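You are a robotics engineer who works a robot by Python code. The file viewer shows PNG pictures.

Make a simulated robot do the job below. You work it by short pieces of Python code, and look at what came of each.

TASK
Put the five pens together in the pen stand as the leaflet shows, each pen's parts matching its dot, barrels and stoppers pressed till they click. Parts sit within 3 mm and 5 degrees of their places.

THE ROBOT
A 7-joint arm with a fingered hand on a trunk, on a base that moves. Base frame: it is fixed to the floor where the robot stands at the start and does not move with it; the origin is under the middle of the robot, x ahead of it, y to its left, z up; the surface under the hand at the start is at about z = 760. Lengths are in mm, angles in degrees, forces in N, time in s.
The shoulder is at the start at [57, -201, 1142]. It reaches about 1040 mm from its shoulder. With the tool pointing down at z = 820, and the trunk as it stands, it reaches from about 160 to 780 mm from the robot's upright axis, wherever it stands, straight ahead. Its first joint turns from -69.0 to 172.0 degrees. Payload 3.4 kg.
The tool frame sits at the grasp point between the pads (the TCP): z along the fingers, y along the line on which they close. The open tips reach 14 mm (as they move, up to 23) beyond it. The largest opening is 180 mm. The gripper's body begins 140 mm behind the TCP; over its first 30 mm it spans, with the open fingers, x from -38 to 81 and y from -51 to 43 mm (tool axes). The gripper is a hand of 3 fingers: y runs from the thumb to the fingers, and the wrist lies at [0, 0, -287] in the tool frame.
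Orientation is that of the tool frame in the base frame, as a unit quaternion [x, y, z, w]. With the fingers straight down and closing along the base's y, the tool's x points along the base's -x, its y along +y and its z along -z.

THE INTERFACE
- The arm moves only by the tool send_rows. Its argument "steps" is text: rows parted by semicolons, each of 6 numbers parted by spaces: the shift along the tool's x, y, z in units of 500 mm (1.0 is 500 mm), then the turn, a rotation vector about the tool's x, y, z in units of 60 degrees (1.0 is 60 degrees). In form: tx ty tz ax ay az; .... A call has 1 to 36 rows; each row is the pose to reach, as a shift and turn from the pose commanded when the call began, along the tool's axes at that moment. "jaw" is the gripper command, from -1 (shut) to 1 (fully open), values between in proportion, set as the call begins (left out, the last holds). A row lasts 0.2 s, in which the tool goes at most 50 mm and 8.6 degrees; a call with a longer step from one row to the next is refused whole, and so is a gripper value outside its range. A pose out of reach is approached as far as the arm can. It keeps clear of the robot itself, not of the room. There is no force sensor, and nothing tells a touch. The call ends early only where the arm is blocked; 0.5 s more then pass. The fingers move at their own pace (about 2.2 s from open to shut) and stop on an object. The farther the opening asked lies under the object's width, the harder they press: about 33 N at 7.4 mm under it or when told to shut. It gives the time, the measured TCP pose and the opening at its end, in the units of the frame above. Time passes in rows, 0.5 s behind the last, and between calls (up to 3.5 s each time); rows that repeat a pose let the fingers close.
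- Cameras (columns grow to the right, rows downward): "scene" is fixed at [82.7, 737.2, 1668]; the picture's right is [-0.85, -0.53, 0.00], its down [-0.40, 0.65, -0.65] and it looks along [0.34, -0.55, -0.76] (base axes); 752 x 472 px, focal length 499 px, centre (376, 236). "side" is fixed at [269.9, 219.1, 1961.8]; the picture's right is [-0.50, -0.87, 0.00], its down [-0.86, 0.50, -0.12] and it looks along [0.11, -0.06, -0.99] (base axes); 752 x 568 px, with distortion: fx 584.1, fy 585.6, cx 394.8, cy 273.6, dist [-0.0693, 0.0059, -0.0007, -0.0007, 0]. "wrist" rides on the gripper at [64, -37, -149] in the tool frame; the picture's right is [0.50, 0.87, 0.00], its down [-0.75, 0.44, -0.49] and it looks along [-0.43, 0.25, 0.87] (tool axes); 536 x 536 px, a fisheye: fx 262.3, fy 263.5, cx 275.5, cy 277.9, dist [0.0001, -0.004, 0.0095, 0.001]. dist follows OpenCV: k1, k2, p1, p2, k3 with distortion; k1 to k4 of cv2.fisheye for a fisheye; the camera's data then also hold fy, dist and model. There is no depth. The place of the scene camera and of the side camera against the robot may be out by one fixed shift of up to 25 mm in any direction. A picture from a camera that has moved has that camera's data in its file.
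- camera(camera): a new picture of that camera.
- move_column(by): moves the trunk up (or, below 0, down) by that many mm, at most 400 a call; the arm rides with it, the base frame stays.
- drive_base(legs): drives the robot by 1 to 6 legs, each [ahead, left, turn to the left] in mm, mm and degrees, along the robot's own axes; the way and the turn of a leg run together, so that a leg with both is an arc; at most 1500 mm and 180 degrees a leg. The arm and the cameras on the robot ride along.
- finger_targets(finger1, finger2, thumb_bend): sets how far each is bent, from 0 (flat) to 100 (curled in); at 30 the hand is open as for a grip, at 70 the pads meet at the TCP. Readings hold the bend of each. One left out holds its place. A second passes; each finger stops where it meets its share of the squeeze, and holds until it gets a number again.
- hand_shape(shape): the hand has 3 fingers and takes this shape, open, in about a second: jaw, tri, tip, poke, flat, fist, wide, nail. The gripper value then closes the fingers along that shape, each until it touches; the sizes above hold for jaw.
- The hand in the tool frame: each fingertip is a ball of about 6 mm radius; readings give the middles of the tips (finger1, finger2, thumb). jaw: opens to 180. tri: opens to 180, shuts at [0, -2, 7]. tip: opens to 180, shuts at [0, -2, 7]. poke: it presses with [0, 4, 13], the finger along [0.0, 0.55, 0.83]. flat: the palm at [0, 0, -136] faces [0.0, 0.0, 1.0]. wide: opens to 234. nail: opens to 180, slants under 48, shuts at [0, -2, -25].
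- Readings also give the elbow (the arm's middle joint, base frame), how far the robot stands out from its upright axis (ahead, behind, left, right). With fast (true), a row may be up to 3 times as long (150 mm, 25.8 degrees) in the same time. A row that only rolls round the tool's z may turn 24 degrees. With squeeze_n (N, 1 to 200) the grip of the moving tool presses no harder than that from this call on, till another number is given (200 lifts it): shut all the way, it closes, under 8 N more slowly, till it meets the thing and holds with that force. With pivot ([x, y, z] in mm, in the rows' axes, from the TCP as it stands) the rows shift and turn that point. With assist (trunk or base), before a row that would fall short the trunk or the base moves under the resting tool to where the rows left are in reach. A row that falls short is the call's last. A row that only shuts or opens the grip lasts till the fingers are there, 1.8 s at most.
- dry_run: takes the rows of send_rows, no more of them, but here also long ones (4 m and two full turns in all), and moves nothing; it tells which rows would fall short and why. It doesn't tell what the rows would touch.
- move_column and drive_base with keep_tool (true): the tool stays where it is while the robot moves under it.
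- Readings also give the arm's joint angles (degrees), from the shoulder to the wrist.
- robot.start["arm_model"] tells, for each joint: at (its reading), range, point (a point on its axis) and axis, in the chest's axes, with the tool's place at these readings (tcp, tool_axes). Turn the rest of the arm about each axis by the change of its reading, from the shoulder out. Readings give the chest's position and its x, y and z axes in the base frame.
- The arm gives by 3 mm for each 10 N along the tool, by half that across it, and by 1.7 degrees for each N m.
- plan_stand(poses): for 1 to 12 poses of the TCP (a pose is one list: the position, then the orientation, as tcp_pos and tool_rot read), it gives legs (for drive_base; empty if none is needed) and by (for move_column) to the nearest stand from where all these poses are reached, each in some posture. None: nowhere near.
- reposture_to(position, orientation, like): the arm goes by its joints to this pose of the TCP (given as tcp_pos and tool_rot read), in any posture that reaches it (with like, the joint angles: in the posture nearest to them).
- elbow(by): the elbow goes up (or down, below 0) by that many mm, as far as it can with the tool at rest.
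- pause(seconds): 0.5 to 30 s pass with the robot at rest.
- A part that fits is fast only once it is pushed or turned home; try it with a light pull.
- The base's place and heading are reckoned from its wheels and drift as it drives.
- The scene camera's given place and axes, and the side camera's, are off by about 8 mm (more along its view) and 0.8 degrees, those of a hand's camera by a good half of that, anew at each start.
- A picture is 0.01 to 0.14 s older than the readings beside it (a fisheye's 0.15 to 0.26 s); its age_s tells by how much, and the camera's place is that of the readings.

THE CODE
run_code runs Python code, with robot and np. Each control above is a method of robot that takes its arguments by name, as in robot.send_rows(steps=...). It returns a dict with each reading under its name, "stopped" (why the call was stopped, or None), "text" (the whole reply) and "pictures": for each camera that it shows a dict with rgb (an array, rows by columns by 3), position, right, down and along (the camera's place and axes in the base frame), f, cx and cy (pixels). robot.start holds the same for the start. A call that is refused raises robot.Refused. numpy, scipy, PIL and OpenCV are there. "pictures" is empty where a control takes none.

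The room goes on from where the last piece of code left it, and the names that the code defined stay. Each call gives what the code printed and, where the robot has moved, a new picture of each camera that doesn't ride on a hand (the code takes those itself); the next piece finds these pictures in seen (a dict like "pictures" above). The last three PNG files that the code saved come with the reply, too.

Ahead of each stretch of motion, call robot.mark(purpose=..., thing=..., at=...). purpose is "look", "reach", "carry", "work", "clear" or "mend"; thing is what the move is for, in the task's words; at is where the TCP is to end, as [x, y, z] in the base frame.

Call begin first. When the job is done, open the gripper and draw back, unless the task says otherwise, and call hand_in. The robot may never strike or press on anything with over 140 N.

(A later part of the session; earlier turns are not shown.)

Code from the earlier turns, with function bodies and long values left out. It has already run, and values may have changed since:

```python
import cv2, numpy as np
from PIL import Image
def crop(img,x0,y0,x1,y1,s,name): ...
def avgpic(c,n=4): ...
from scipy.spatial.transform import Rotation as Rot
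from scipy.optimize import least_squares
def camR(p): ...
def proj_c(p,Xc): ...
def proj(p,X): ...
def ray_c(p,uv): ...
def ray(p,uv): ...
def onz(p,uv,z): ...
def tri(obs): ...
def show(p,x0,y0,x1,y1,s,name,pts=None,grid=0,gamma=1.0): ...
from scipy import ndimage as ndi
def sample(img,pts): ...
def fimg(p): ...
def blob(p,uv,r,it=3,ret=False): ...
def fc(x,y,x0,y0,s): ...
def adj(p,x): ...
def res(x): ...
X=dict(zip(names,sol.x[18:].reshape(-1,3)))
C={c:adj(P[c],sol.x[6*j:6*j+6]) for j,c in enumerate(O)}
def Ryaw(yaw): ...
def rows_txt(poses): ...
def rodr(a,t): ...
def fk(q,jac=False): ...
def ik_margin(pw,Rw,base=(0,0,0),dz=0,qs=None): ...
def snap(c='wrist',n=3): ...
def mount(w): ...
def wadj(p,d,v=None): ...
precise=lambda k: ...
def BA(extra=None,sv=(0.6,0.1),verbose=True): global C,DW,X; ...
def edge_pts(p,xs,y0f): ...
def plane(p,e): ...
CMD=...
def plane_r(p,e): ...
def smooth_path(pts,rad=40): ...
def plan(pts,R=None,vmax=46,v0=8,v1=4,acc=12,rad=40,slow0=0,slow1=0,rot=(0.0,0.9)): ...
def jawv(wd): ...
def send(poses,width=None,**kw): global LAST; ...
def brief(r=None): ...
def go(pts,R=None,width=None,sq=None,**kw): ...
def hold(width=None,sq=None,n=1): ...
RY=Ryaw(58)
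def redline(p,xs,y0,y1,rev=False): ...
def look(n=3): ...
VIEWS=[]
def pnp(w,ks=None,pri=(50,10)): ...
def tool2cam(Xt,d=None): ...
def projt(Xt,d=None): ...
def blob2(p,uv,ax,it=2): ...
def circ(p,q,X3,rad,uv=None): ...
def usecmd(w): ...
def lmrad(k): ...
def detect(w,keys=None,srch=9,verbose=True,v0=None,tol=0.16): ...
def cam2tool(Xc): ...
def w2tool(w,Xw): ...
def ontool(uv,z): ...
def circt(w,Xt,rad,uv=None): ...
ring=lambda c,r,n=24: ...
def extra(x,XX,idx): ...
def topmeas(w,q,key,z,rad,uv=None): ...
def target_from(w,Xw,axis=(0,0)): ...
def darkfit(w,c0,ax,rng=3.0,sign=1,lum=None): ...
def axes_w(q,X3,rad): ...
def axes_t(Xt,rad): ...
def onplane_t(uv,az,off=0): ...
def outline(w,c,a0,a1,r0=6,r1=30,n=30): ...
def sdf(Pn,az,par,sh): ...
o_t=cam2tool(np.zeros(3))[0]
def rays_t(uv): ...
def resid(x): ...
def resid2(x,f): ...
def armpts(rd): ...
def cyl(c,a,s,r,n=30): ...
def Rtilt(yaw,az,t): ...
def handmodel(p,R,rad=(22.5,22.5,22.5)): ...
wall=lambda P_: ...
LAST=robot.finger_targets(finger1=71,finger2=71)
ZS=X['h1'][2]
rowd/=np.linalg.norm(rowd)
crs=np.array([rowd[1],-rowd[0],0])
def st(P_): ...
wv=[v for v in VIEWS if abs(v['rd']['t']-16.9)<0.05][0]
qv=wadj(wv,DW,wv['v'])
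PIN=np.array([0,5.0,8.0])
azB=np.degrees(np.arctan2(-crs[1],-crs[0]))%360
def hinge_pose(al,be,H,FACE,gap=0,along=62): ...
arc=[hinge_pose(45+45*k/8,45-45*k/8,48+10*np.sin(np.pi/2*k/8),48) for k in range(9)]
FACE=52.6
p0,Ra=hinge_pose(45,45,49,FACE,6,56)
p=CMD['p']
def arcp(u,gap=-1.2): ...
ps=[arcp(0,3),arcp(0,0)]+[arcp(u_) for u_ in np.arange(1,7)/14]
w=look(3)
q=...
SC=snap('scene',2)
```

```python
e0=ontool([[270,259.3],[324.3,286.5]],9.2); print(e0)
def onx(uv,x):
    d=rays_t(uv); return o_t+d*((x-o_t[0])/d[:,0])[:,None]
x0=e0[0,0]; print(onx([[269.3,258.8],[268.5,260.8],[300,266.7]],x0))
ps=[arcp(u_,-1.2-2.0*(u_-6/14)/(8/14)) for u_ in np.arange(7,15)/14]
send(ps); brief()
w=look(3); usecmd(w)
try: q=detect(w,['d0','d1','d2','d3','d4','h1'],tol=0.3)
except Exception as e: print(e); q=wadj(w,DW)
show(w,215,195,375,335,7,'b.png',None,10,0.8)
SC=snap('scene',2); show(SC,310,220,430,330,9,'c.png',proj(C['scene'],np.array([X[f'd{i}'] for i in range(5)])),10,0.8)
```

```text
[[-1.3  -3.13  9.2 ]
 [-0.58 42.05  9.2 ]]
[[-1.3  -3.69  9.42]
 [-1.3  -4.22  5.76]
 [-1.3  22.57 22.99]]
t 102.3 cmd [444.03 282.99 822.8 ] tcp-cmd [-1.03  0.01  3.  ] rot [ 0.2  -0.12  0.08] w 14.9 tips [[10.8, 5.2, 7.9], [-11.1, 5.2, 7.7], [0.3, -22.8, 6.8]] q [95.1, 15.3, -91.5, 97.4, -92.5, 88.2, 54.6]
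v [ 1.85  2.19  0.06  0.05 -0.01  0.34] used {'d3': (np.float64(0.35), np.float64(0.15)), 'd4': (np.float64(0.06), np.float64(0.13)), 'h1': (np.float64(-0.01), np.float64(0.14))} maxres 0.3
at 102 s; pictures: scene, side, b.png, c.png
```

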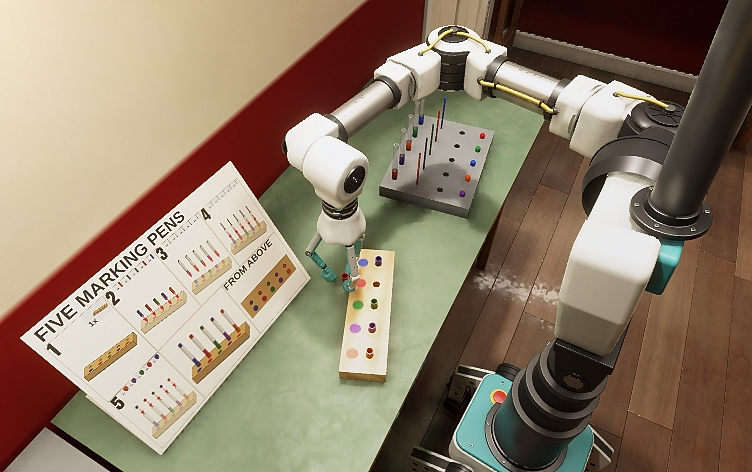

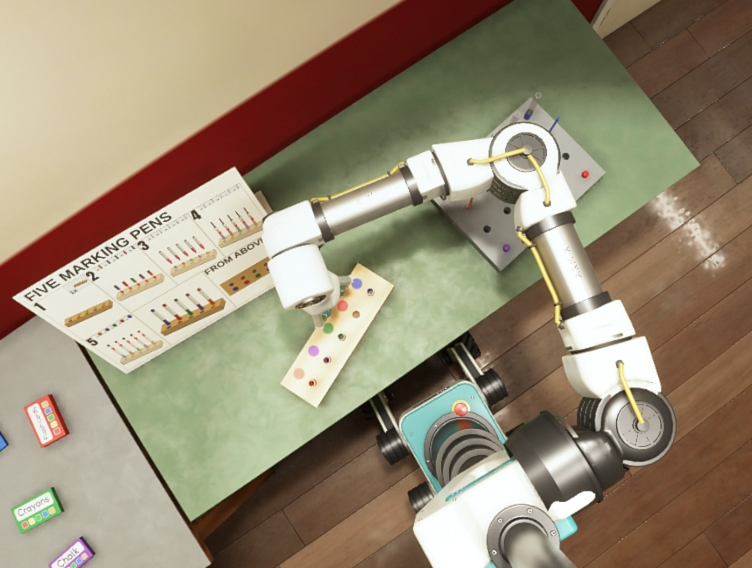

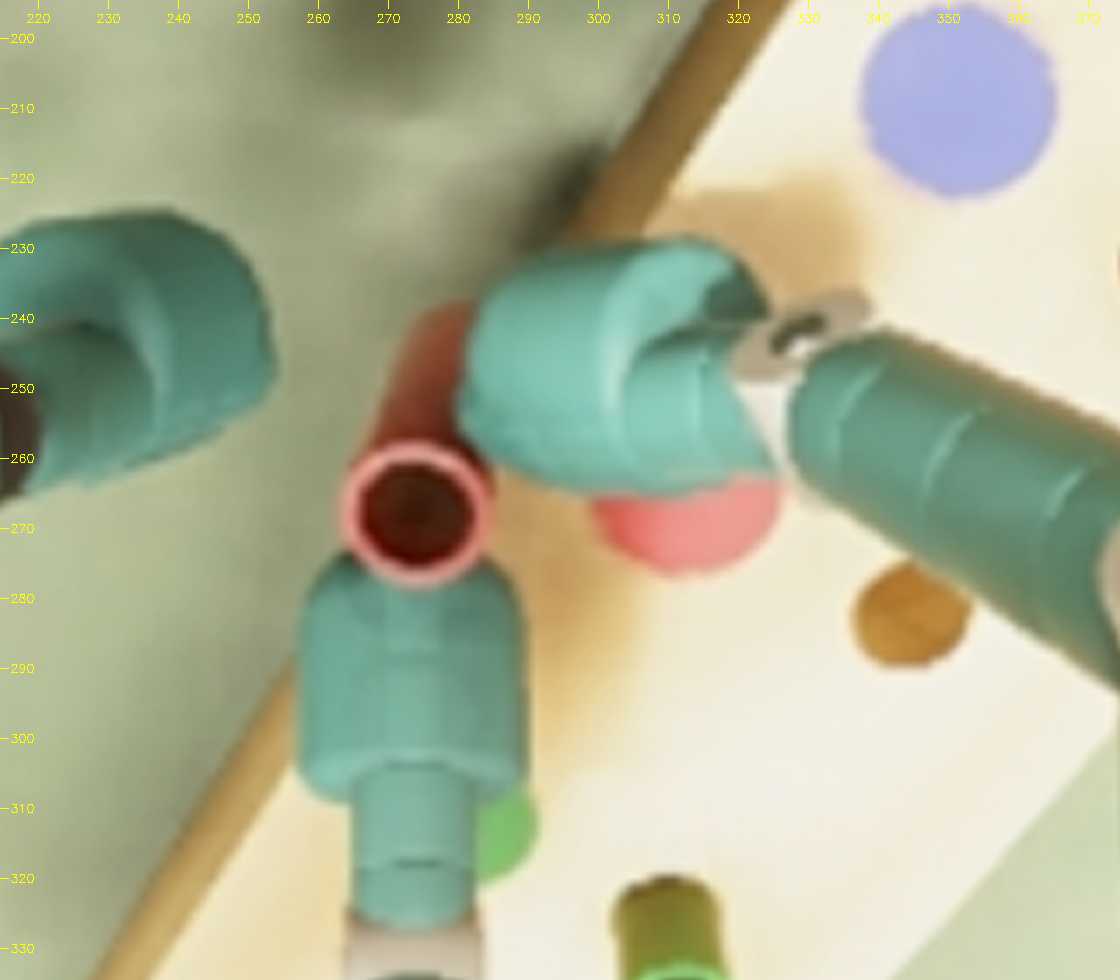

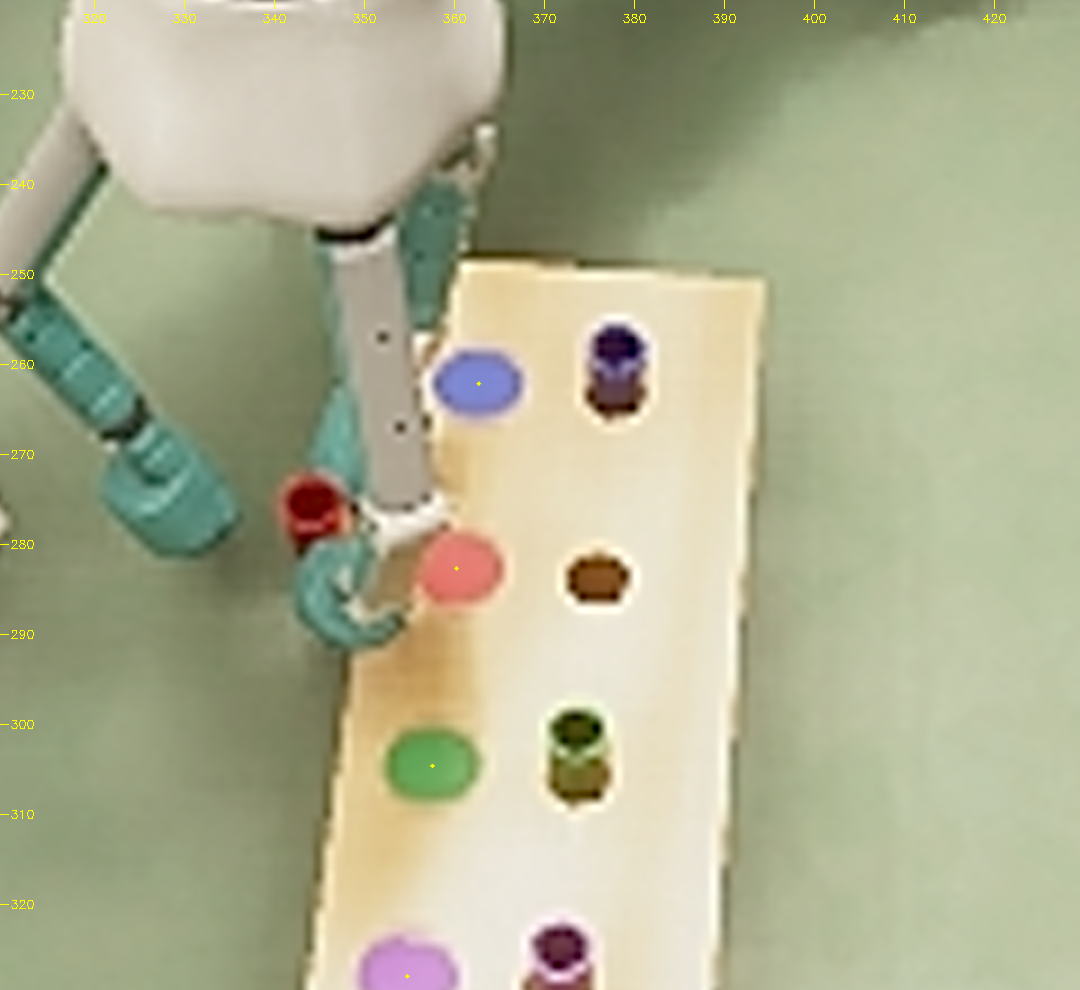

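```python
p=CMD['p'].copy(); R=CMD['R']
tgt=X['h1']-R.apply([-1.3,2.2,0])-np.array([1.6,2.0,0])
robot.mark(purpose='carry',thing='red cap',at=[tgt[0],tgt[1],815])
ps=[(p-crs*2,R),(p-crs*3.9,R),(p-crs*3.9,R),(p-crs*1,R)]
sv=dict(CMD); CMD['p']=p-crs*1
ps+=plan([p+crs*4+[0,0,6],p+crs*3+[0,0,45],[tgt[0],tgt[1],868],[tgt[0],tgt[1],851]],rad=[4,14,12],vmax=16,v0=4,v1=3,acc=4)
CMD.update(sv); send(ps); brief()
w=look(4); usecmd(w)
q=detect(w,['d0','d1','d2','d3','d4'],tol=0.3)
o=darkfit(w,projt([-1.3,2,-1])[0],axes_t([0,0,-1],5.3),5); print(o,ontool(o[0],-1),w2tool(w,X['h1']))
show(w,215,195,335,315,9,'b.png',[o[0],proj(q,X['h1'])[0]],10,0.8)
SC=snap('scene',2); show(SC,340,220,420,310,11,'c.png',None,10,0.8)
```

```text
t 105.6 cmd [391.09 249.9  851.  ] tcp-cmd [-0.49 -1.    2.4 ] rot [-0.04  0.16  0.08] w 14.9 tips [[9.9, 4.8, 7.8], [-11.1, 5.2, 7.7], [0.3, -22.8, 6.8]] q [98.0, 20.3, -90.4, 109.5, -89.3, 89.8, 61.8]
v [-0.51  1.35  3.14 -0.05 -0.02  0.1 ] used {'d0': (np.float64(0.42), np.float64(0.23)), 'd1': (np.float64(0.53), np.float64(0.23)), 'd2': (np.float64(0.39), np.float64(0.28)), 'd3': (np.float64(0.04), np.float64(0.14)), 'd4': (np.float64(0.07), np.float64(0.2))} maxres 0.2
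(array([272.68, 267.12]), np.float64(1.0204113444052278), np.float64(1.8569262953392585)) [[-0.97 -1.12 -1.  ]] [[-1.16 -0.09 59.72]]
at 106 s; pictures: scene, side, b.png, c.png
```

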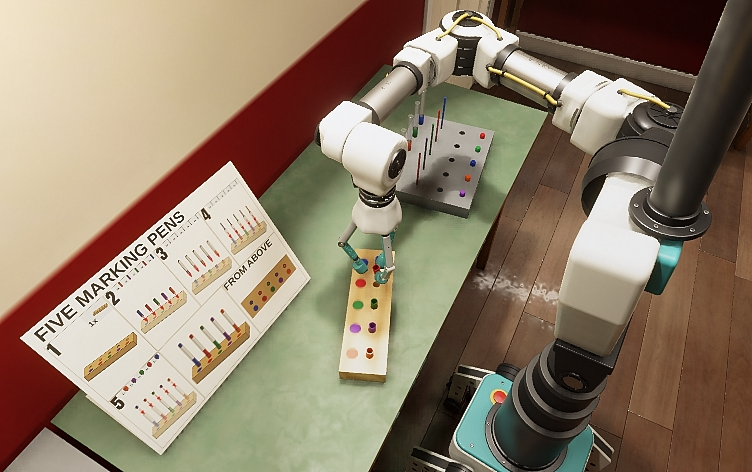

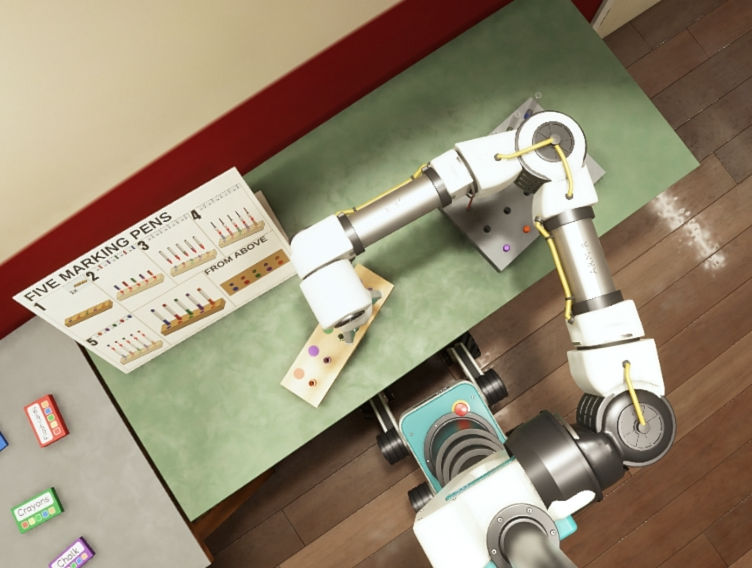

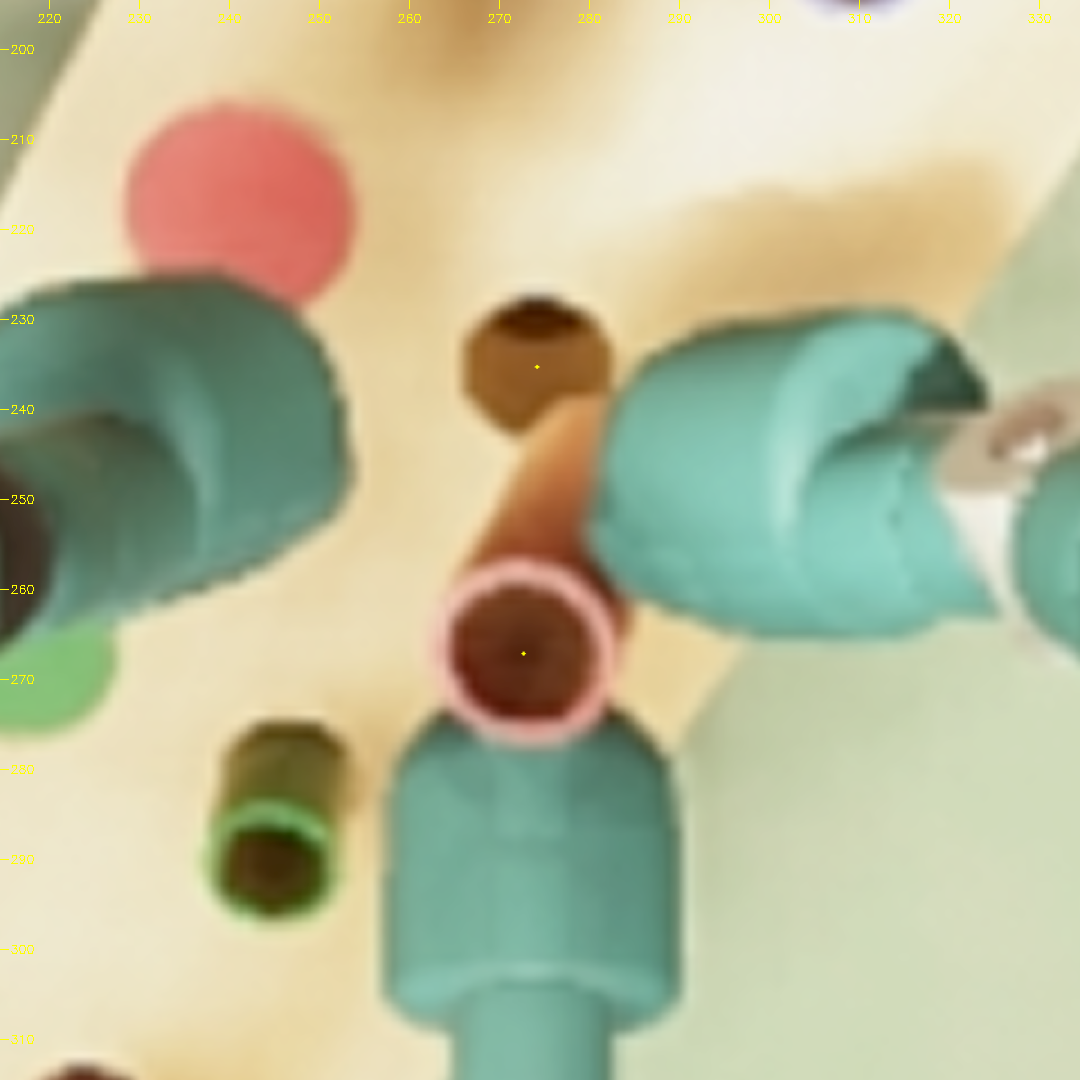

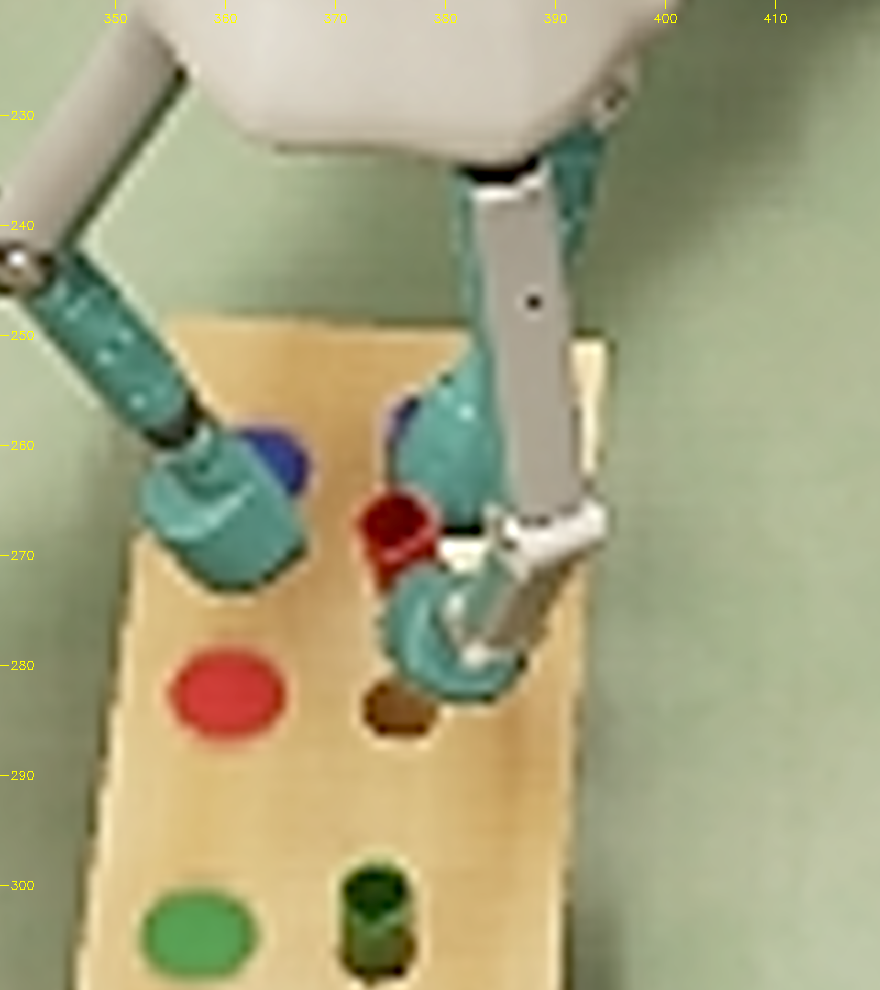

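```python
def rev_sdf(Pn,top,a,prof):
    d=Pn-top; s=d@a; r=np.linalg.norm(d-s[...,None]*a,axis=-1); ps_,pr_=np.array(prof,float).T
    dr=(r-np.interp(s,ps_,pr_)); ds=np.maximum(ps_[0]-s,s-ps_[-1]); return np.where((dr>0)&(ds>0),np.hypot(dr,ds),np.maximum(dr,ds))
CAPP=[(0,6.9),(40,6.9),(46,4.8)]
f=fimg(w); sil=[]
for c0,dr in [((267,255),(-1,-0.5)),((269,251),(-1,-0.5)),((271,247.5),(-1,-0.5)),((273,244),(-1,-0.5)),((275.5,241),(-1,-1)),((278,239),(-0.4,-1)),((280.5,238.5),(0,-1))]:
    dr=np.array(dr,float); dr/=np.linalg.norm(dr); s=np.arange(-2.5,2.5,0.1); pr=sample(f,np.array(c0)+s[:,None]*dr); g=np.linalg.norm(ndi.gaussian_filter1d(pr,4,axis=0,order=1),axis=1); sil.append(np.array(c0)+s[g.argmax()]*dr)
sil=np.array(sil); tt2=np.arange(150,230,0.25); Pn=o_t+rays_t(sil)[:,None,:]*tt2[None,:,None]
def axv(x): a=np.array([np.tan(np.radians(x[0])),np.tan(np.radians(x[1])),1]); return a/np.linalg.norm(a)
for zt in [-2,-0.5,1]:
    top=ontool(o[0],zt)[0]
    s=least_squares(lambda x:rev_sdf(Pn,top,axv(x),CAPP).min(1),[0,12],diff_step=1e-2,x_scale=1); print(zt,top,s.x,np.round(s.fun,2),top+46*axv(s.x))
show(w,250,220,300,285,16,'b.png',sil,5,0.8)
```

```text
-2 [-0.51 -1.37 -2.  ] [ 2.82 10.79] [-0.13 -0.08  0.16 -0.72  0.6   0.3  -0.33] [ 1.71  7.23 43.13]
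-0.5 [-1.19 -0.99 -0.5 ] [ 3.04 10.64] [-0.09 -0.06  0.16 -0.75  0.58  0.29 -0.33] [ 1.2   7.49 44.65]
1 [-1.88 -0.62  1.  ] [ 3.3  10.51] [-0.05 -0.03  0.18 -0.76  0.57  0.27 -0.32] [ 0.73  7.76 46.16]
at 106 s; pictures: b.png
```

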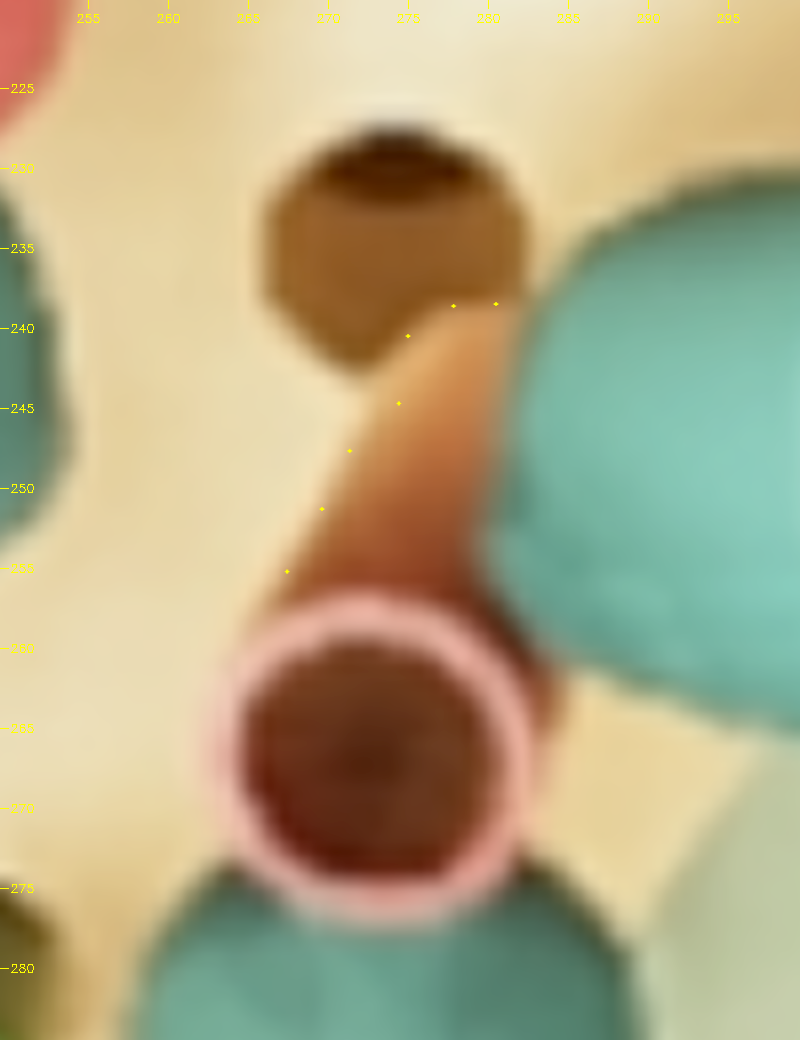

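```python
ca=axv([2.3,10.6]); cb=np.array([1.1,7.5,44.7])
R=CMD['R']; aw=R.apply(ca); rv=np.cross(aw,[0,0,-1]); Rn=Rot.from_rotvec(rv/np.linalg.norm(rv)*np.arcsin(np.linalg.norm(rv)))*R
holec=CMD['p']+R.apply(w2tool(w,X['h1'])[0]); print(holec)
pn=holec+[0,0,5]-Rn.apply(cb); print(pn)
go([pn],Rn,vmax=4,v0=3,v1=2,acc=2,rot=(0,0.9))
w=look(4); usecmd(w)
q=detect(w,['d0','d1','d2','d3','d4'],tol=0.3)
ht=w2tool(w,X['h1'])[0]; print(ht, 'tip-hole in base',CMD['R'].apply(cb-ht))
show(w,215,195,335,315,9,'b.png',np.vstack([proj(q,ring(X['h1'],7.3)),projt(cb)]),10,0.8)
```

```text
[390.63 250.97 791.28]
[390.2  249.97 841.61]
t 106.7 cmd [390.2  249.97 841.61] tcp-cmd [-1.8  -0.27  3.49] rot [0.14 0.3  0.07] w 14.9 tips [[9.9, 4.8, 7.8], [-11.1, 5.2, 7.7], [0.3, -22.8, 6.8]] q [97.2, 24.9, -90.1, 119.5, -98.9, 83.8, 67.5]
v [-0.94  0.63  1.62 -0.04 -0.02  0.07] used {'d0': (np.float64(0.18), np.float64(0.29)), 'd1': (np.float64(0.55), np.float64(0.26)), 'd3': (np.float64(0.01), np.float64(0.18)), 'd4': (np.float64(-0.01), np.float64(0.15))} maxres 0.1
[ 0.88  7.46 48.26] tip-hole in base [-0.45 -0.64  3.48]
at 107 s; pictures: scene, side, b.png
```

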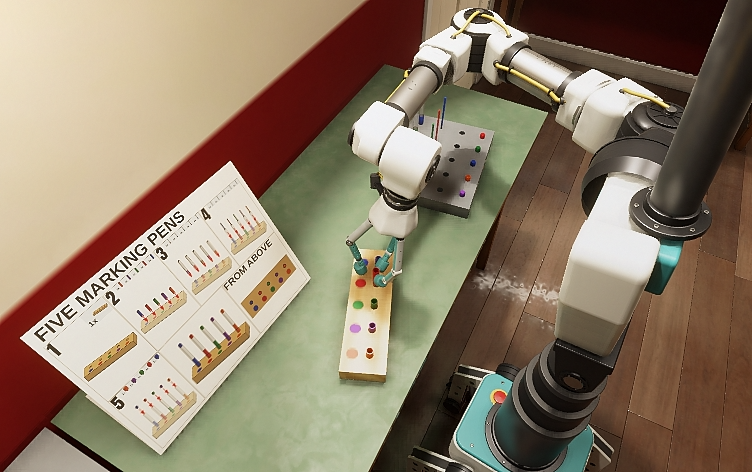

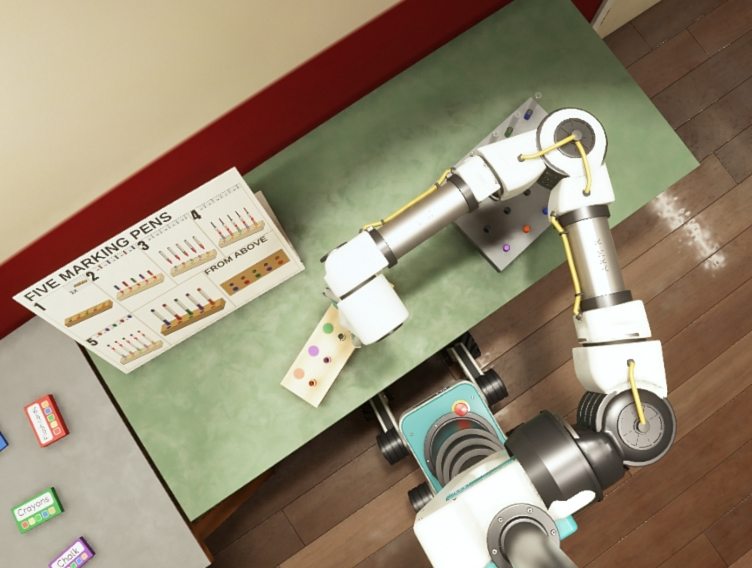

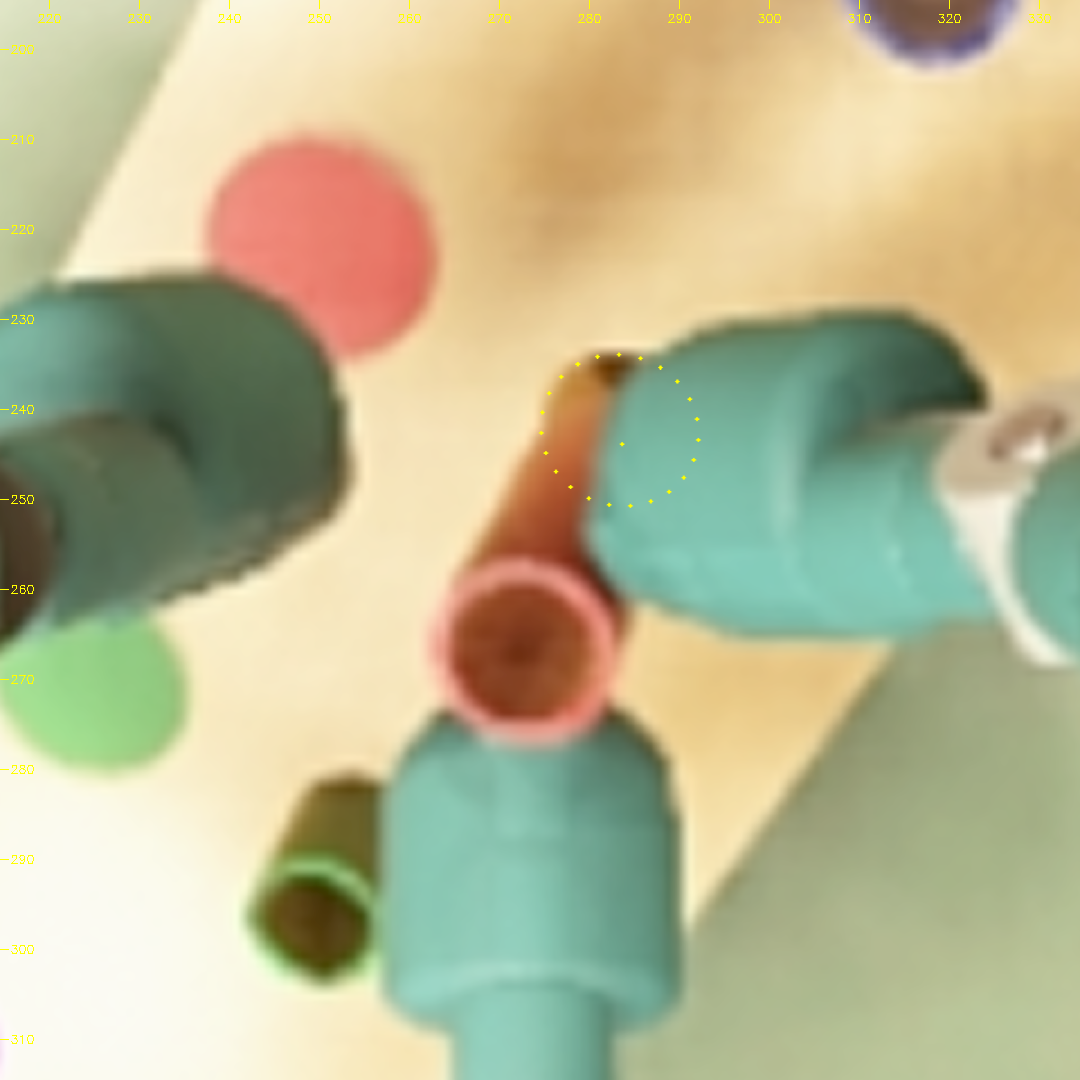

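```python
p=CMD['p']+[0.45,0.64,-26]
go([p],vmax=6,v0=3,v1=3,acc=2)
w=look(2); usecmd(w); o=darkfit(w,(272.7,267.1),axes_t([0,0,-1],5.3),5); print(o)
a_=show(w,215,195,335,315,6,None,None,10,0.8)
assert np.linalg.norm(o[0]-[272.7,267.1])<3.5
robot.mark(purpose='clear',thing='red cap',at=list(map(float,CMD['p'])))
hold(width=32,n=3)
w=look(3); usecmd(w); q=detect(w,['d0','d1','d2','d3','d4'],tol=0.3)
b_=show(w,215,195,335,315,6,None,proj(q,ring(X['h1']+[0,0,20],5.3)),10,0.8)
Image.fromarray(np.hstack([a_,b_])).save('a.png')
```

```text
t 108.6 cmd [390.65 250.61 815.61] tcp-cmd [-1.05  0.89  2.09] rot [0.14 0.3  0.07] w 14.9 tips [[9.9, 4.8, 7.8], [-11.1, 5.2, 7.7], [0.3, -22.8, 6.8]] q [94.8, 24.7, -91.9, 119.2, -102.1, 82.4, 67.7]
(array([271.41, 266.88]), np.float64(1.0010526584326418), np.float64(1.4681314277985598))
t 110.1 cmd [390.65 250.61 815.61] tcp-cmd [-0.95  0.89  1.89] rot [0.14 0.3  0.07] w 33.2 tips [[20.4, 10.6, 7.7], [-19.0, 10.9, 7.3], [0.3, -22.8, 6.8]] q [94.8, 24.8, -91.9, 119.2, -102.1, 82.4, 67.6]
v [-0.13  1.6   1.02 -0.03 -0.02  0.11] used {'d0': (np.float64(0.52), np.float64(0.16)), 'd2': (np.float64(0.17), np.float64(0.19)), 'd3': (np.float64(0.03), np.float64(0.15)), 'd4': (np.float64(0.04), np.float64(0.21))} maxres 0.1
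at 110 s; pictures: scene, side, a.png
```

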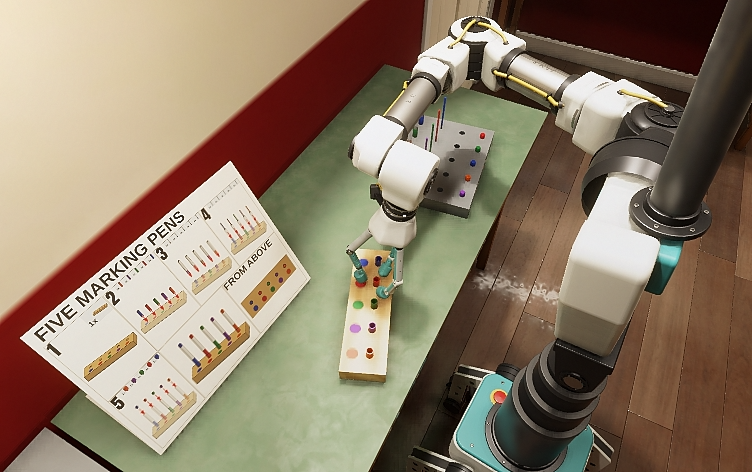

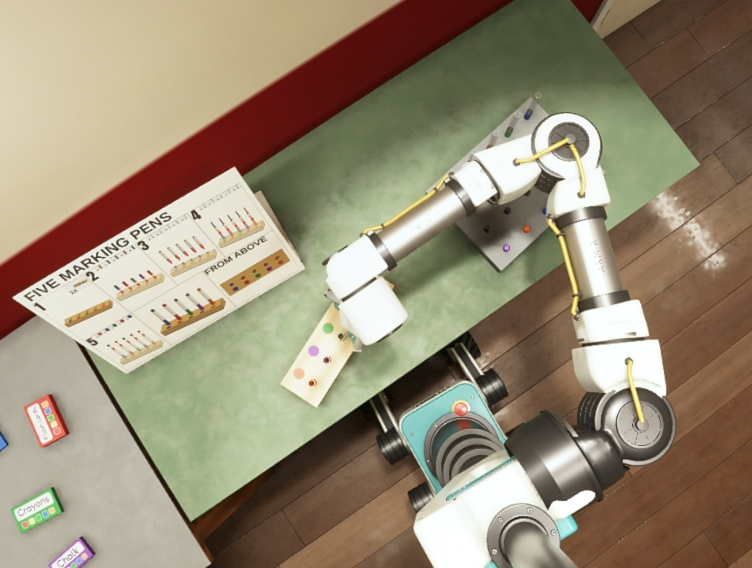

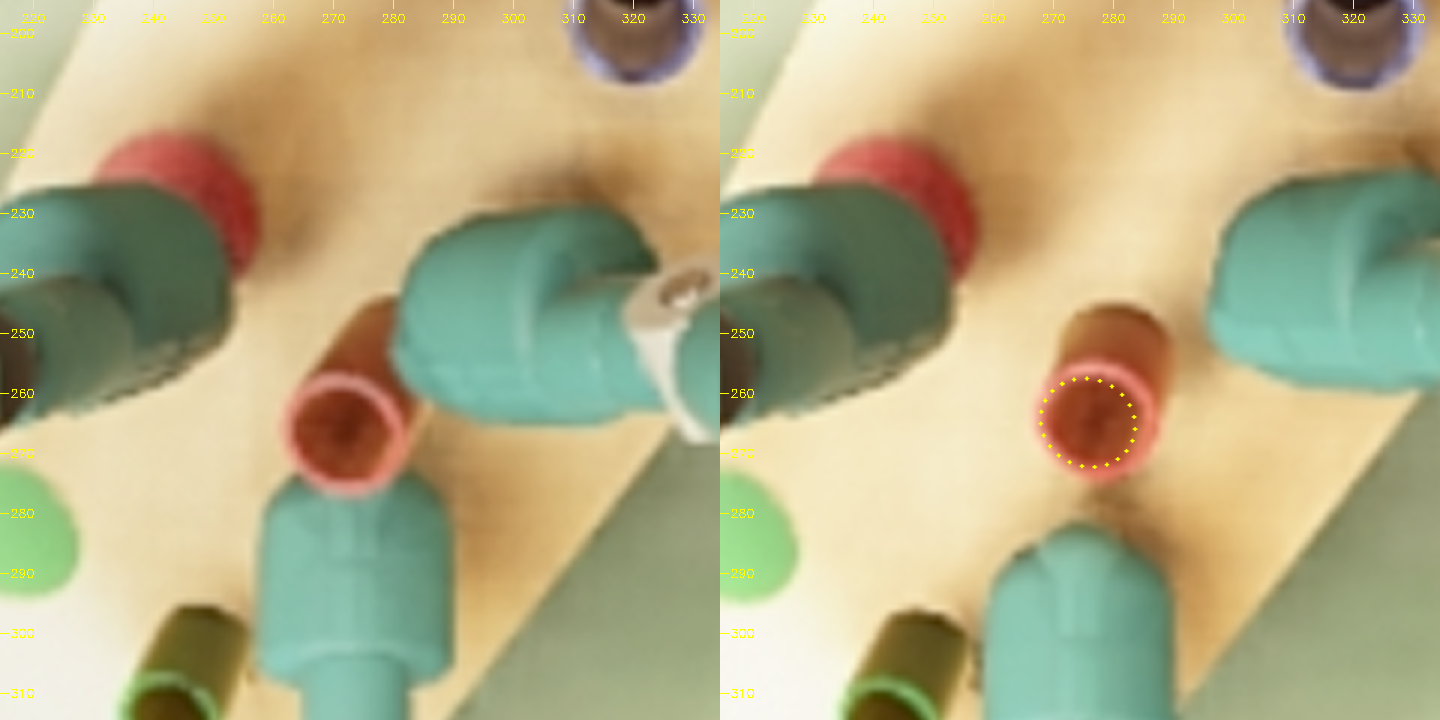

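```python
c=X['bt0']; p=CMD['p']
robot.mark(purpose='reach',thing='blue barrel',at=[c[0],c[1],892])
go([[p[0],p[1],900],[470,90,965],[c[0],c[1],970],[c[0],c[1],924]],RY,width=33,rad=[45,100,40],v0=6,v1=3,acc=10,rot=(0.15,0.75))
w=look(4); usecmd(w); q=detect(w,[f'rh{i}' for i in range(5)],tol=0.2)
show(w,0,0,536,536,2.2,'a.png',proj(q,np.array([X[k] for k in X])),20,0.9)
show(w,225,180,325,280,11,'b.png',proj(q,X['bt0']),10,1)
```

```text
t 114.4 cmd [ 565.94 -254.13  924.  ] tcp-cmd [ 0.66 -0.37  1.5 ] rot [ 0.31 -0.09  0.41] w 33.2 tips [[20.4, 10.6, 7.7], [-19.0, 10.9, 7.3], [0.3, -22.8, 6.8]] q [101.0, 67.0, -84.1, 76.8, -90.8, 99.5, 41.5]
v [ 0.36 -0.73  3.    0.12  0.03  0.41] used {'rh0': (np.float64(0.06), np.float64(0.07)), 'rh1': (np.float64(0.0), np.float64(0.09)), 'rh3': (np.float64(-0.15), np.float64(0.14)), 'rh4': (np.float64(-0.21), np.float64(0.1))} maxres 0.1
at 114 s; pictures: scene, side, a.png, b.png
```

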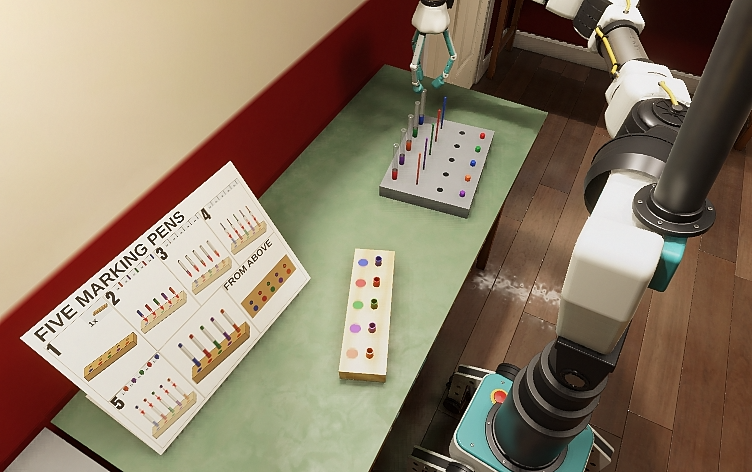

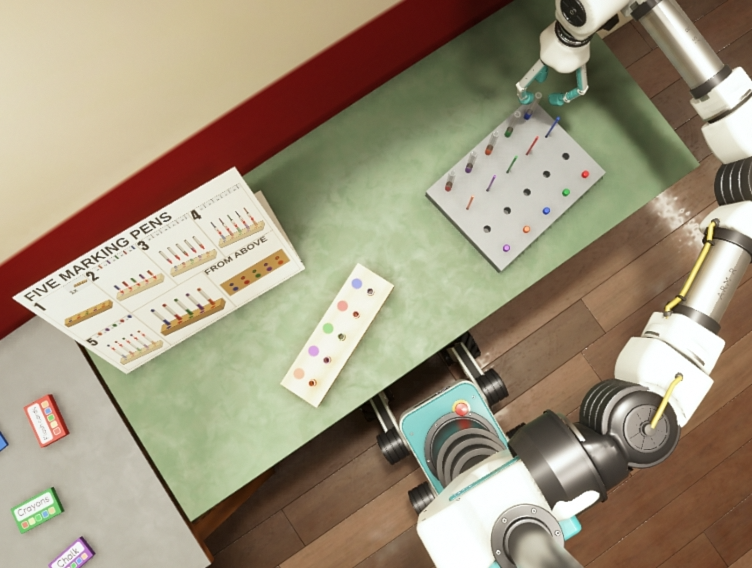

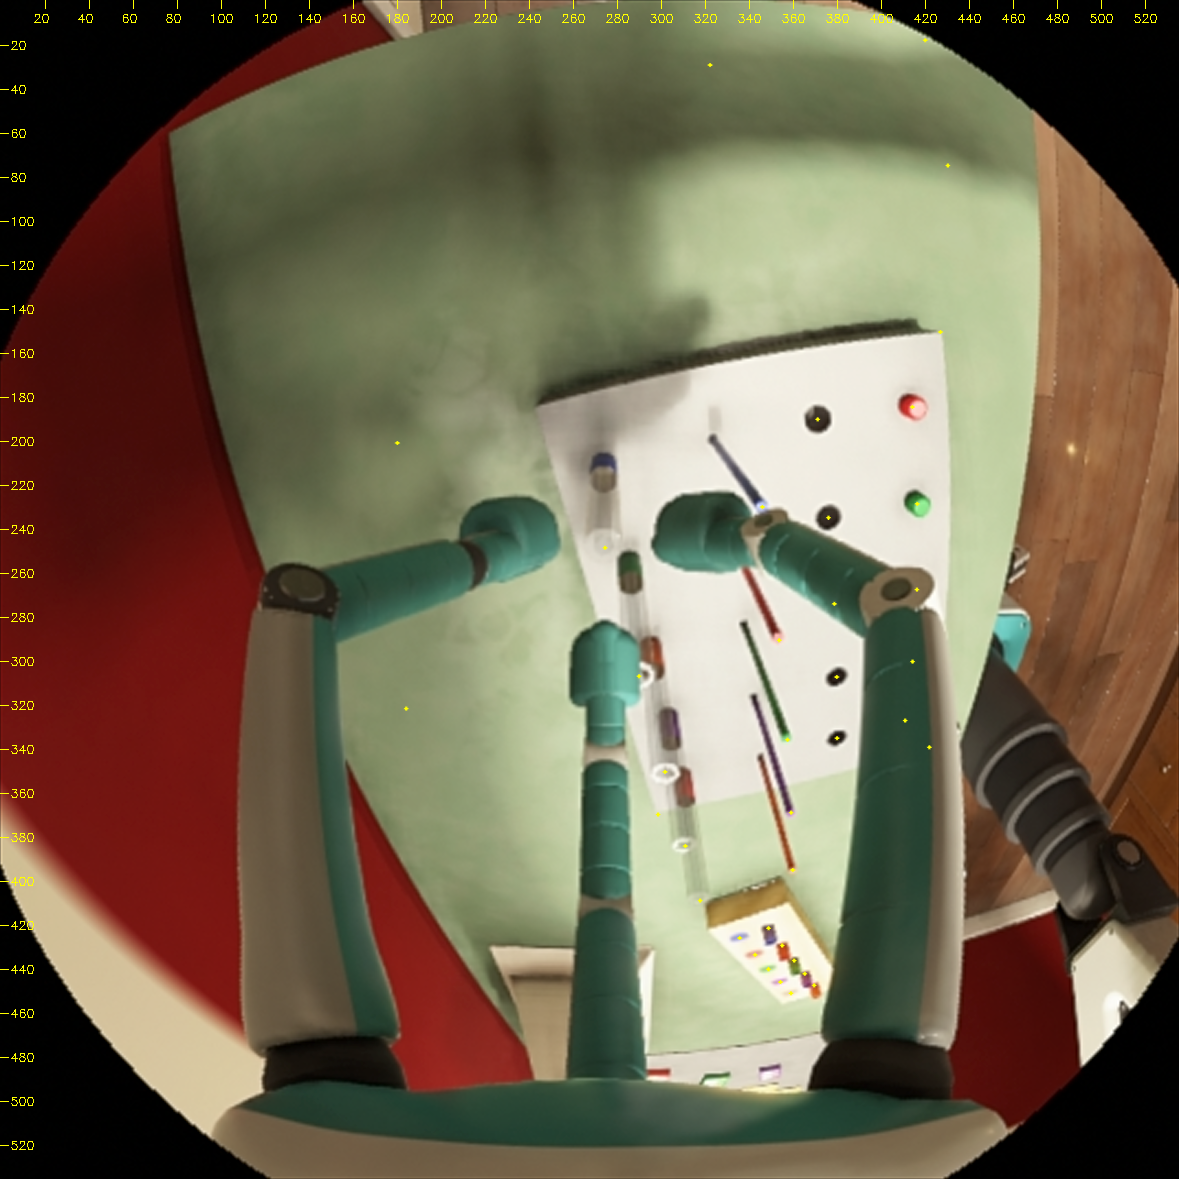

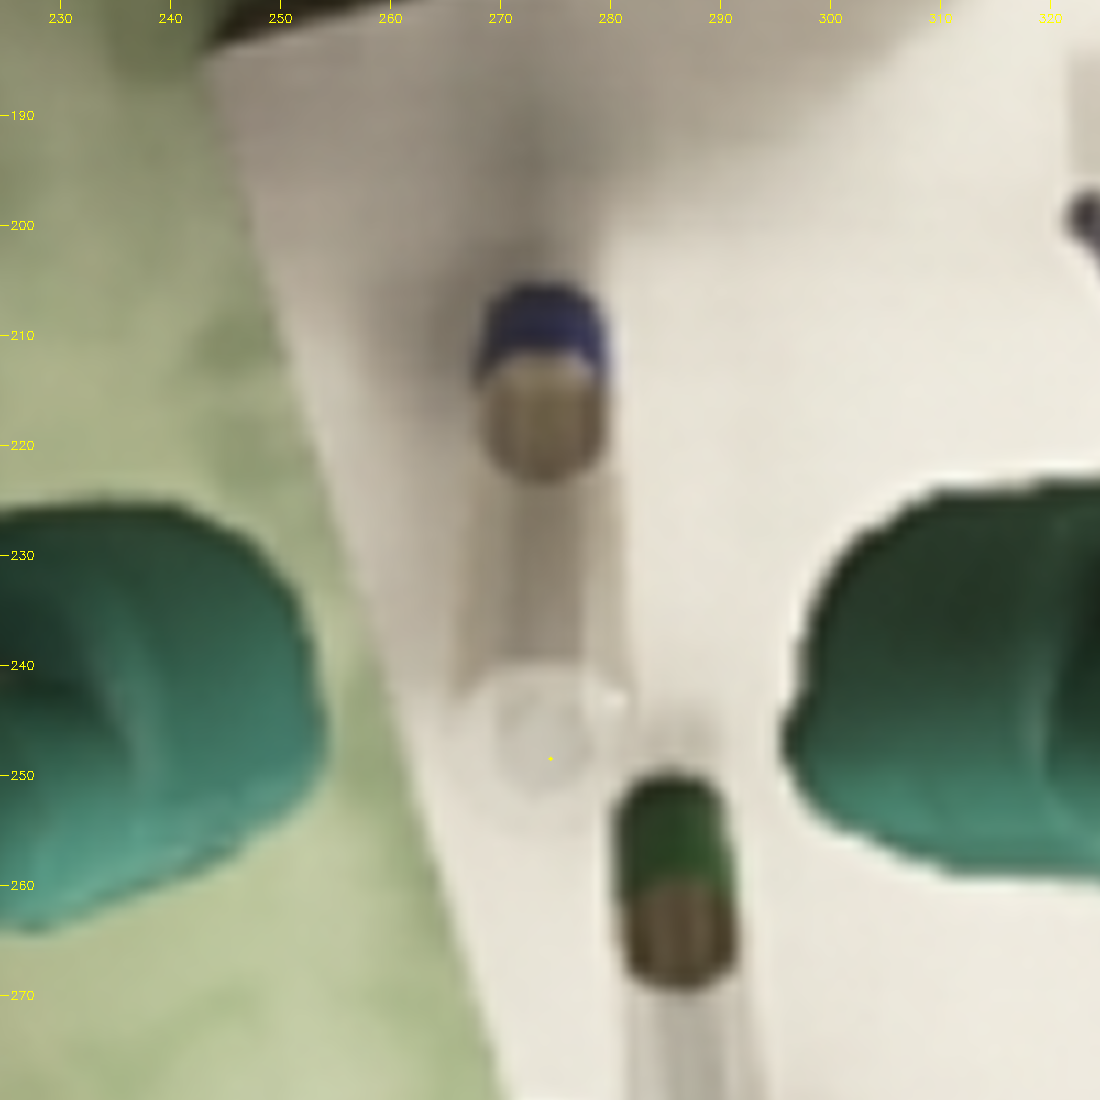

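```python
# rigid models: origin (first hole), heading of the row, z of the top, pitch, offsets
rrow=(X['rh4']-X['rh0']); rrow/=np.linalg.norm(rrow); rcrs=np.array([rrow[1],-rrow[0],0])
def rk(P_): return np.c_[(np.atleast_2d(P_)-X['rh0'])@rrow,(np.atleast_2d(P_)-X['rh0'])@rcrs]
print(rk(onz(q,[[243,183.5],[427,151]],791.6)),rk([X['k0'],X['k1'],X['k2']]))
G=dict(s=np.r_[X['h0'][:2],np.arctan2(rowd[1],rowd[0]),X['h0'][2],52.0,32.0,-36,244,-32.7,52.6],
       r=np.r_[X['rh0'][:2],np.arctan2(rrow[1],rrow[0]),X['rh0'][2],56.3,0,-37.5,262.5,-82,138])
print(st([X[f'd{i}'] for i in range(5)]))
def bodypt(g,ab):
    ab=np.atleast_2d(ab); e=np.array([np.cos(g[2]),np.sin(g[2])]); c=np.array([e[1],-e[0]]); xy=g[:2]+ab[:,:1]*e+ab[:,1:2]*c
    return np.c_[xy,np.full(len(xy),g[3])]
def lm(G,k):
    i=int(k[-1]); g=G['r'] if k[0]=='r' else G['s']; return bodypt(g,[i*g[4],g[5] if k[0]=='d' else 0])[0]
def edge_ab(g,e,t): return np.c_[np.full(len(t),g[6+e]),g[8]+t*(g[9]-g[8])] if e<2 else np.c_[g[6]+t*(g[7]-g[6]),np.full(len(t),g[6+e])]
def handmask(w):
    m=np.zeros((536,536),np.uint8)
    for ft,az in zip(np.array(w['rd']['fingertips']),[30,150,270]):
        e=np.array([np.cos(np.radians(az)),np.sin(np.radians(az)),0]); r_=ft@e
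        ch=[(e*r_+[0,0,7],8),(e*(r_+np.interp(r_,[11,23,96],[10,10,4]))+[0,0,0],16),(e*np.interp(r_,[11,23,96],[38,48,92])+[0,0,np.interp(r_,[23,96],[-22,-32])],11),(e*np.interp(r_,[11,23,96],[56,63,76])+[0,0,np.interp(r_,[23,96],[-72,-82])],11),(e*33+[0,0,-139],11)]
        for (a_,ra),(b_,rb) in zip(ch[:-1],ch[1:]):
            for t in np.linspace(0,1,25):
                P_=a_+(b_-a_)*t; c=projt(P_)[0]; cv2.circle(m,(int(c[0]),int(c[1])),int(290*(ra+(rb-ra)*t)/np.linalg.norm(P_-o_t))+2,1,-1)
    yy,xx=np.mgrid[:536,:536]; m[(np.hypot(xx-275.5,yy-277.9)>282)|(yy>480)|(xx<5)|(xx>530)|(yy<5)]=1
    return m
def free(m,uv):
    I=np.round(np.atleast_2d(uv)).astype(int); ok=(I.min(1)>=0)&(I.max(1)<536); I=np.clip(I,0,535); return ok&(m[I[:,1],I[:,0]]==0)
def rotprior(w): return np.degrees(Rot.from_matrix(w['given'][1].T@camR(w)).as_rotvec())-[0.07,0.09,0.05] if 'given' in w else np.zeros(3)
def findobs(w,v,wd=2.0,holes=()):
    q=wadj(w,DW,v); m=handmask(w) if '_m' not in w else w['_m']; w['_m']=m; f=fimg(w); L=[]; Cc={}
    for b in 'sr':
        g=G[b]
        for e in range(4):
            t=np.linspace(0.04,0.96,14 if (b=='s' and e<2) else 36); P_=bodypt(g,edge_ab(g,e,t)); uv=proj(q,P_); T=proj(q,bodypt(g,edge_ab(g,e,t+0.01)))-uv
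            N=np.c_[T[:,1],-T[:,0]]; N/=np.linalg.norm(N,axis=1)[:,None]; T/=np.linalg.norm(T,axis=1)[:,None]
            dist=np.linalg.norm(P_-q['position'],axis=1); ok=free(m,uv)&(dist<430)&((q['position'][2]-g[3])/dist>0.45)
            if ok.sum()<4: continue
            s=np.arange(-wd-1.2,wd+1.21,0.1); pr=np.mean([sample(f,(uv+T*k)[ok][:,None,:]+N[ok][:,None,:]*s[None,:,None]) for k in(-1.5,-0.75,0,0.75,1.5)],0)
            gr=np.linalg.norm(ndi.gaussian_filter1d(pr,4,axis=1,order=1),axis=2)*10; gr[:,np.abs(s)>wd]=0; j=gr.argmax(1); good=(gr.max(1)>14)&(np.abs(s[j])<wd-0.15)
            if good.sum()>=4: L.append((b,e,t[ok][good],(uv[ok]+N[ok]*s[j][:,None])[good],N[ok][good]))
    for k in [f'd{i}' for i in range(5)]+[f'rh{i}' for i in range(5)]+list(holes):
        P_=lm(G,k); rad=10.8 if k[0]=='d' else 7.3; rg=proj(q,ring(P_,rad+1))
        if free(m,rg).mean()<0.85 or np.linalg.norm(P_-q['position'])>450: continue
        c,dr,md=circ(w,q,P_,rad)
        if md<0.3 and abs(dr)<0.6 and np.linalg.norm(c-proj(q,P_)[0])<wd: Cc[k]=c+(proj(q,P_)[0]-proj(q,ring(P_,rad)[:-1]).mean(0))
    w['L']=L; w['Cc']=Cc
def vres(w,v,G,d=None,off=np.array([-0.7,0.4,1.1])):
    q=wadj(w,DW if d is None else d,v); r=[]
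    for b,e,t,uv,N in w['L']: r.append(((proj(q,bodypt(G[b],edge_ab(G[b],e,t)))-uv)*N).sum(1)/0.45)
    if w['Cc']: r.append(((proj(q,np.array([lm(G,k) for k in w['Cc']]))-np.array(list(w['Cc'].values())))/0.13).ravel())
    r.append((v[:3]-off)/1.3); r.append((v[3:]-rotprior(w))/0.15); return np.concatenate(r)
def refine(w,v=None,holes=(),verbose=True):
    v=np.r_[-0.7,0.4,1.1,rotprior(w)] if v is None else v
    for wd in (4.0,2.0,1.3):
        findobs(w,v,wd,holes); s=least_squares(lambda v:vres(w,v,G),v,loss='cauchy',f_scale=1.5); v=s.x
    w['v']=v; sd=np.sqrt(np.diag(np.linalg.inv(s.jac.T@s.jac)))
    if verbose: print('t',w['rd']['t'],'v',v,'sd',sd[:3],'lines',[(b,e,len(t)) for b,e,t,_,_ in w['L']],list(w['Cc']),'med',round(np.median(np.abs(s.fun)),2))
    return wadj(w,DW,v)
VV=[]
for v in VIEWS:
    usecmd(v); t=v['rd']['t']
    if any(abs(t-u['rd']['t'])<0.01 for u in VV) or 77<t<83: continue
    holes=[f'h{i}' for i,tt_ in enumerate([34,100,16,50,69]) if t<tt_]; v['holes']=holes
    refine(v,None,holes,False)
    if len(v['L'])+len(v['Cc'])>=3: VV.append(v)
print(len(VV))
```

```text
[[-38.8  139.72]
 [-37.22 -79.76]] [[-37.89 -80.09]
 [263.26 -79.47]
 [263.69 139.44]]
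[[ -0.02  31.93]
 [ 52.02  31.96]
 [104.12  32.06]
 [156.09  32.04]
 [207.89  32.1 ]]
30
at 114 s; pictures: none, as the robot has not moved
```

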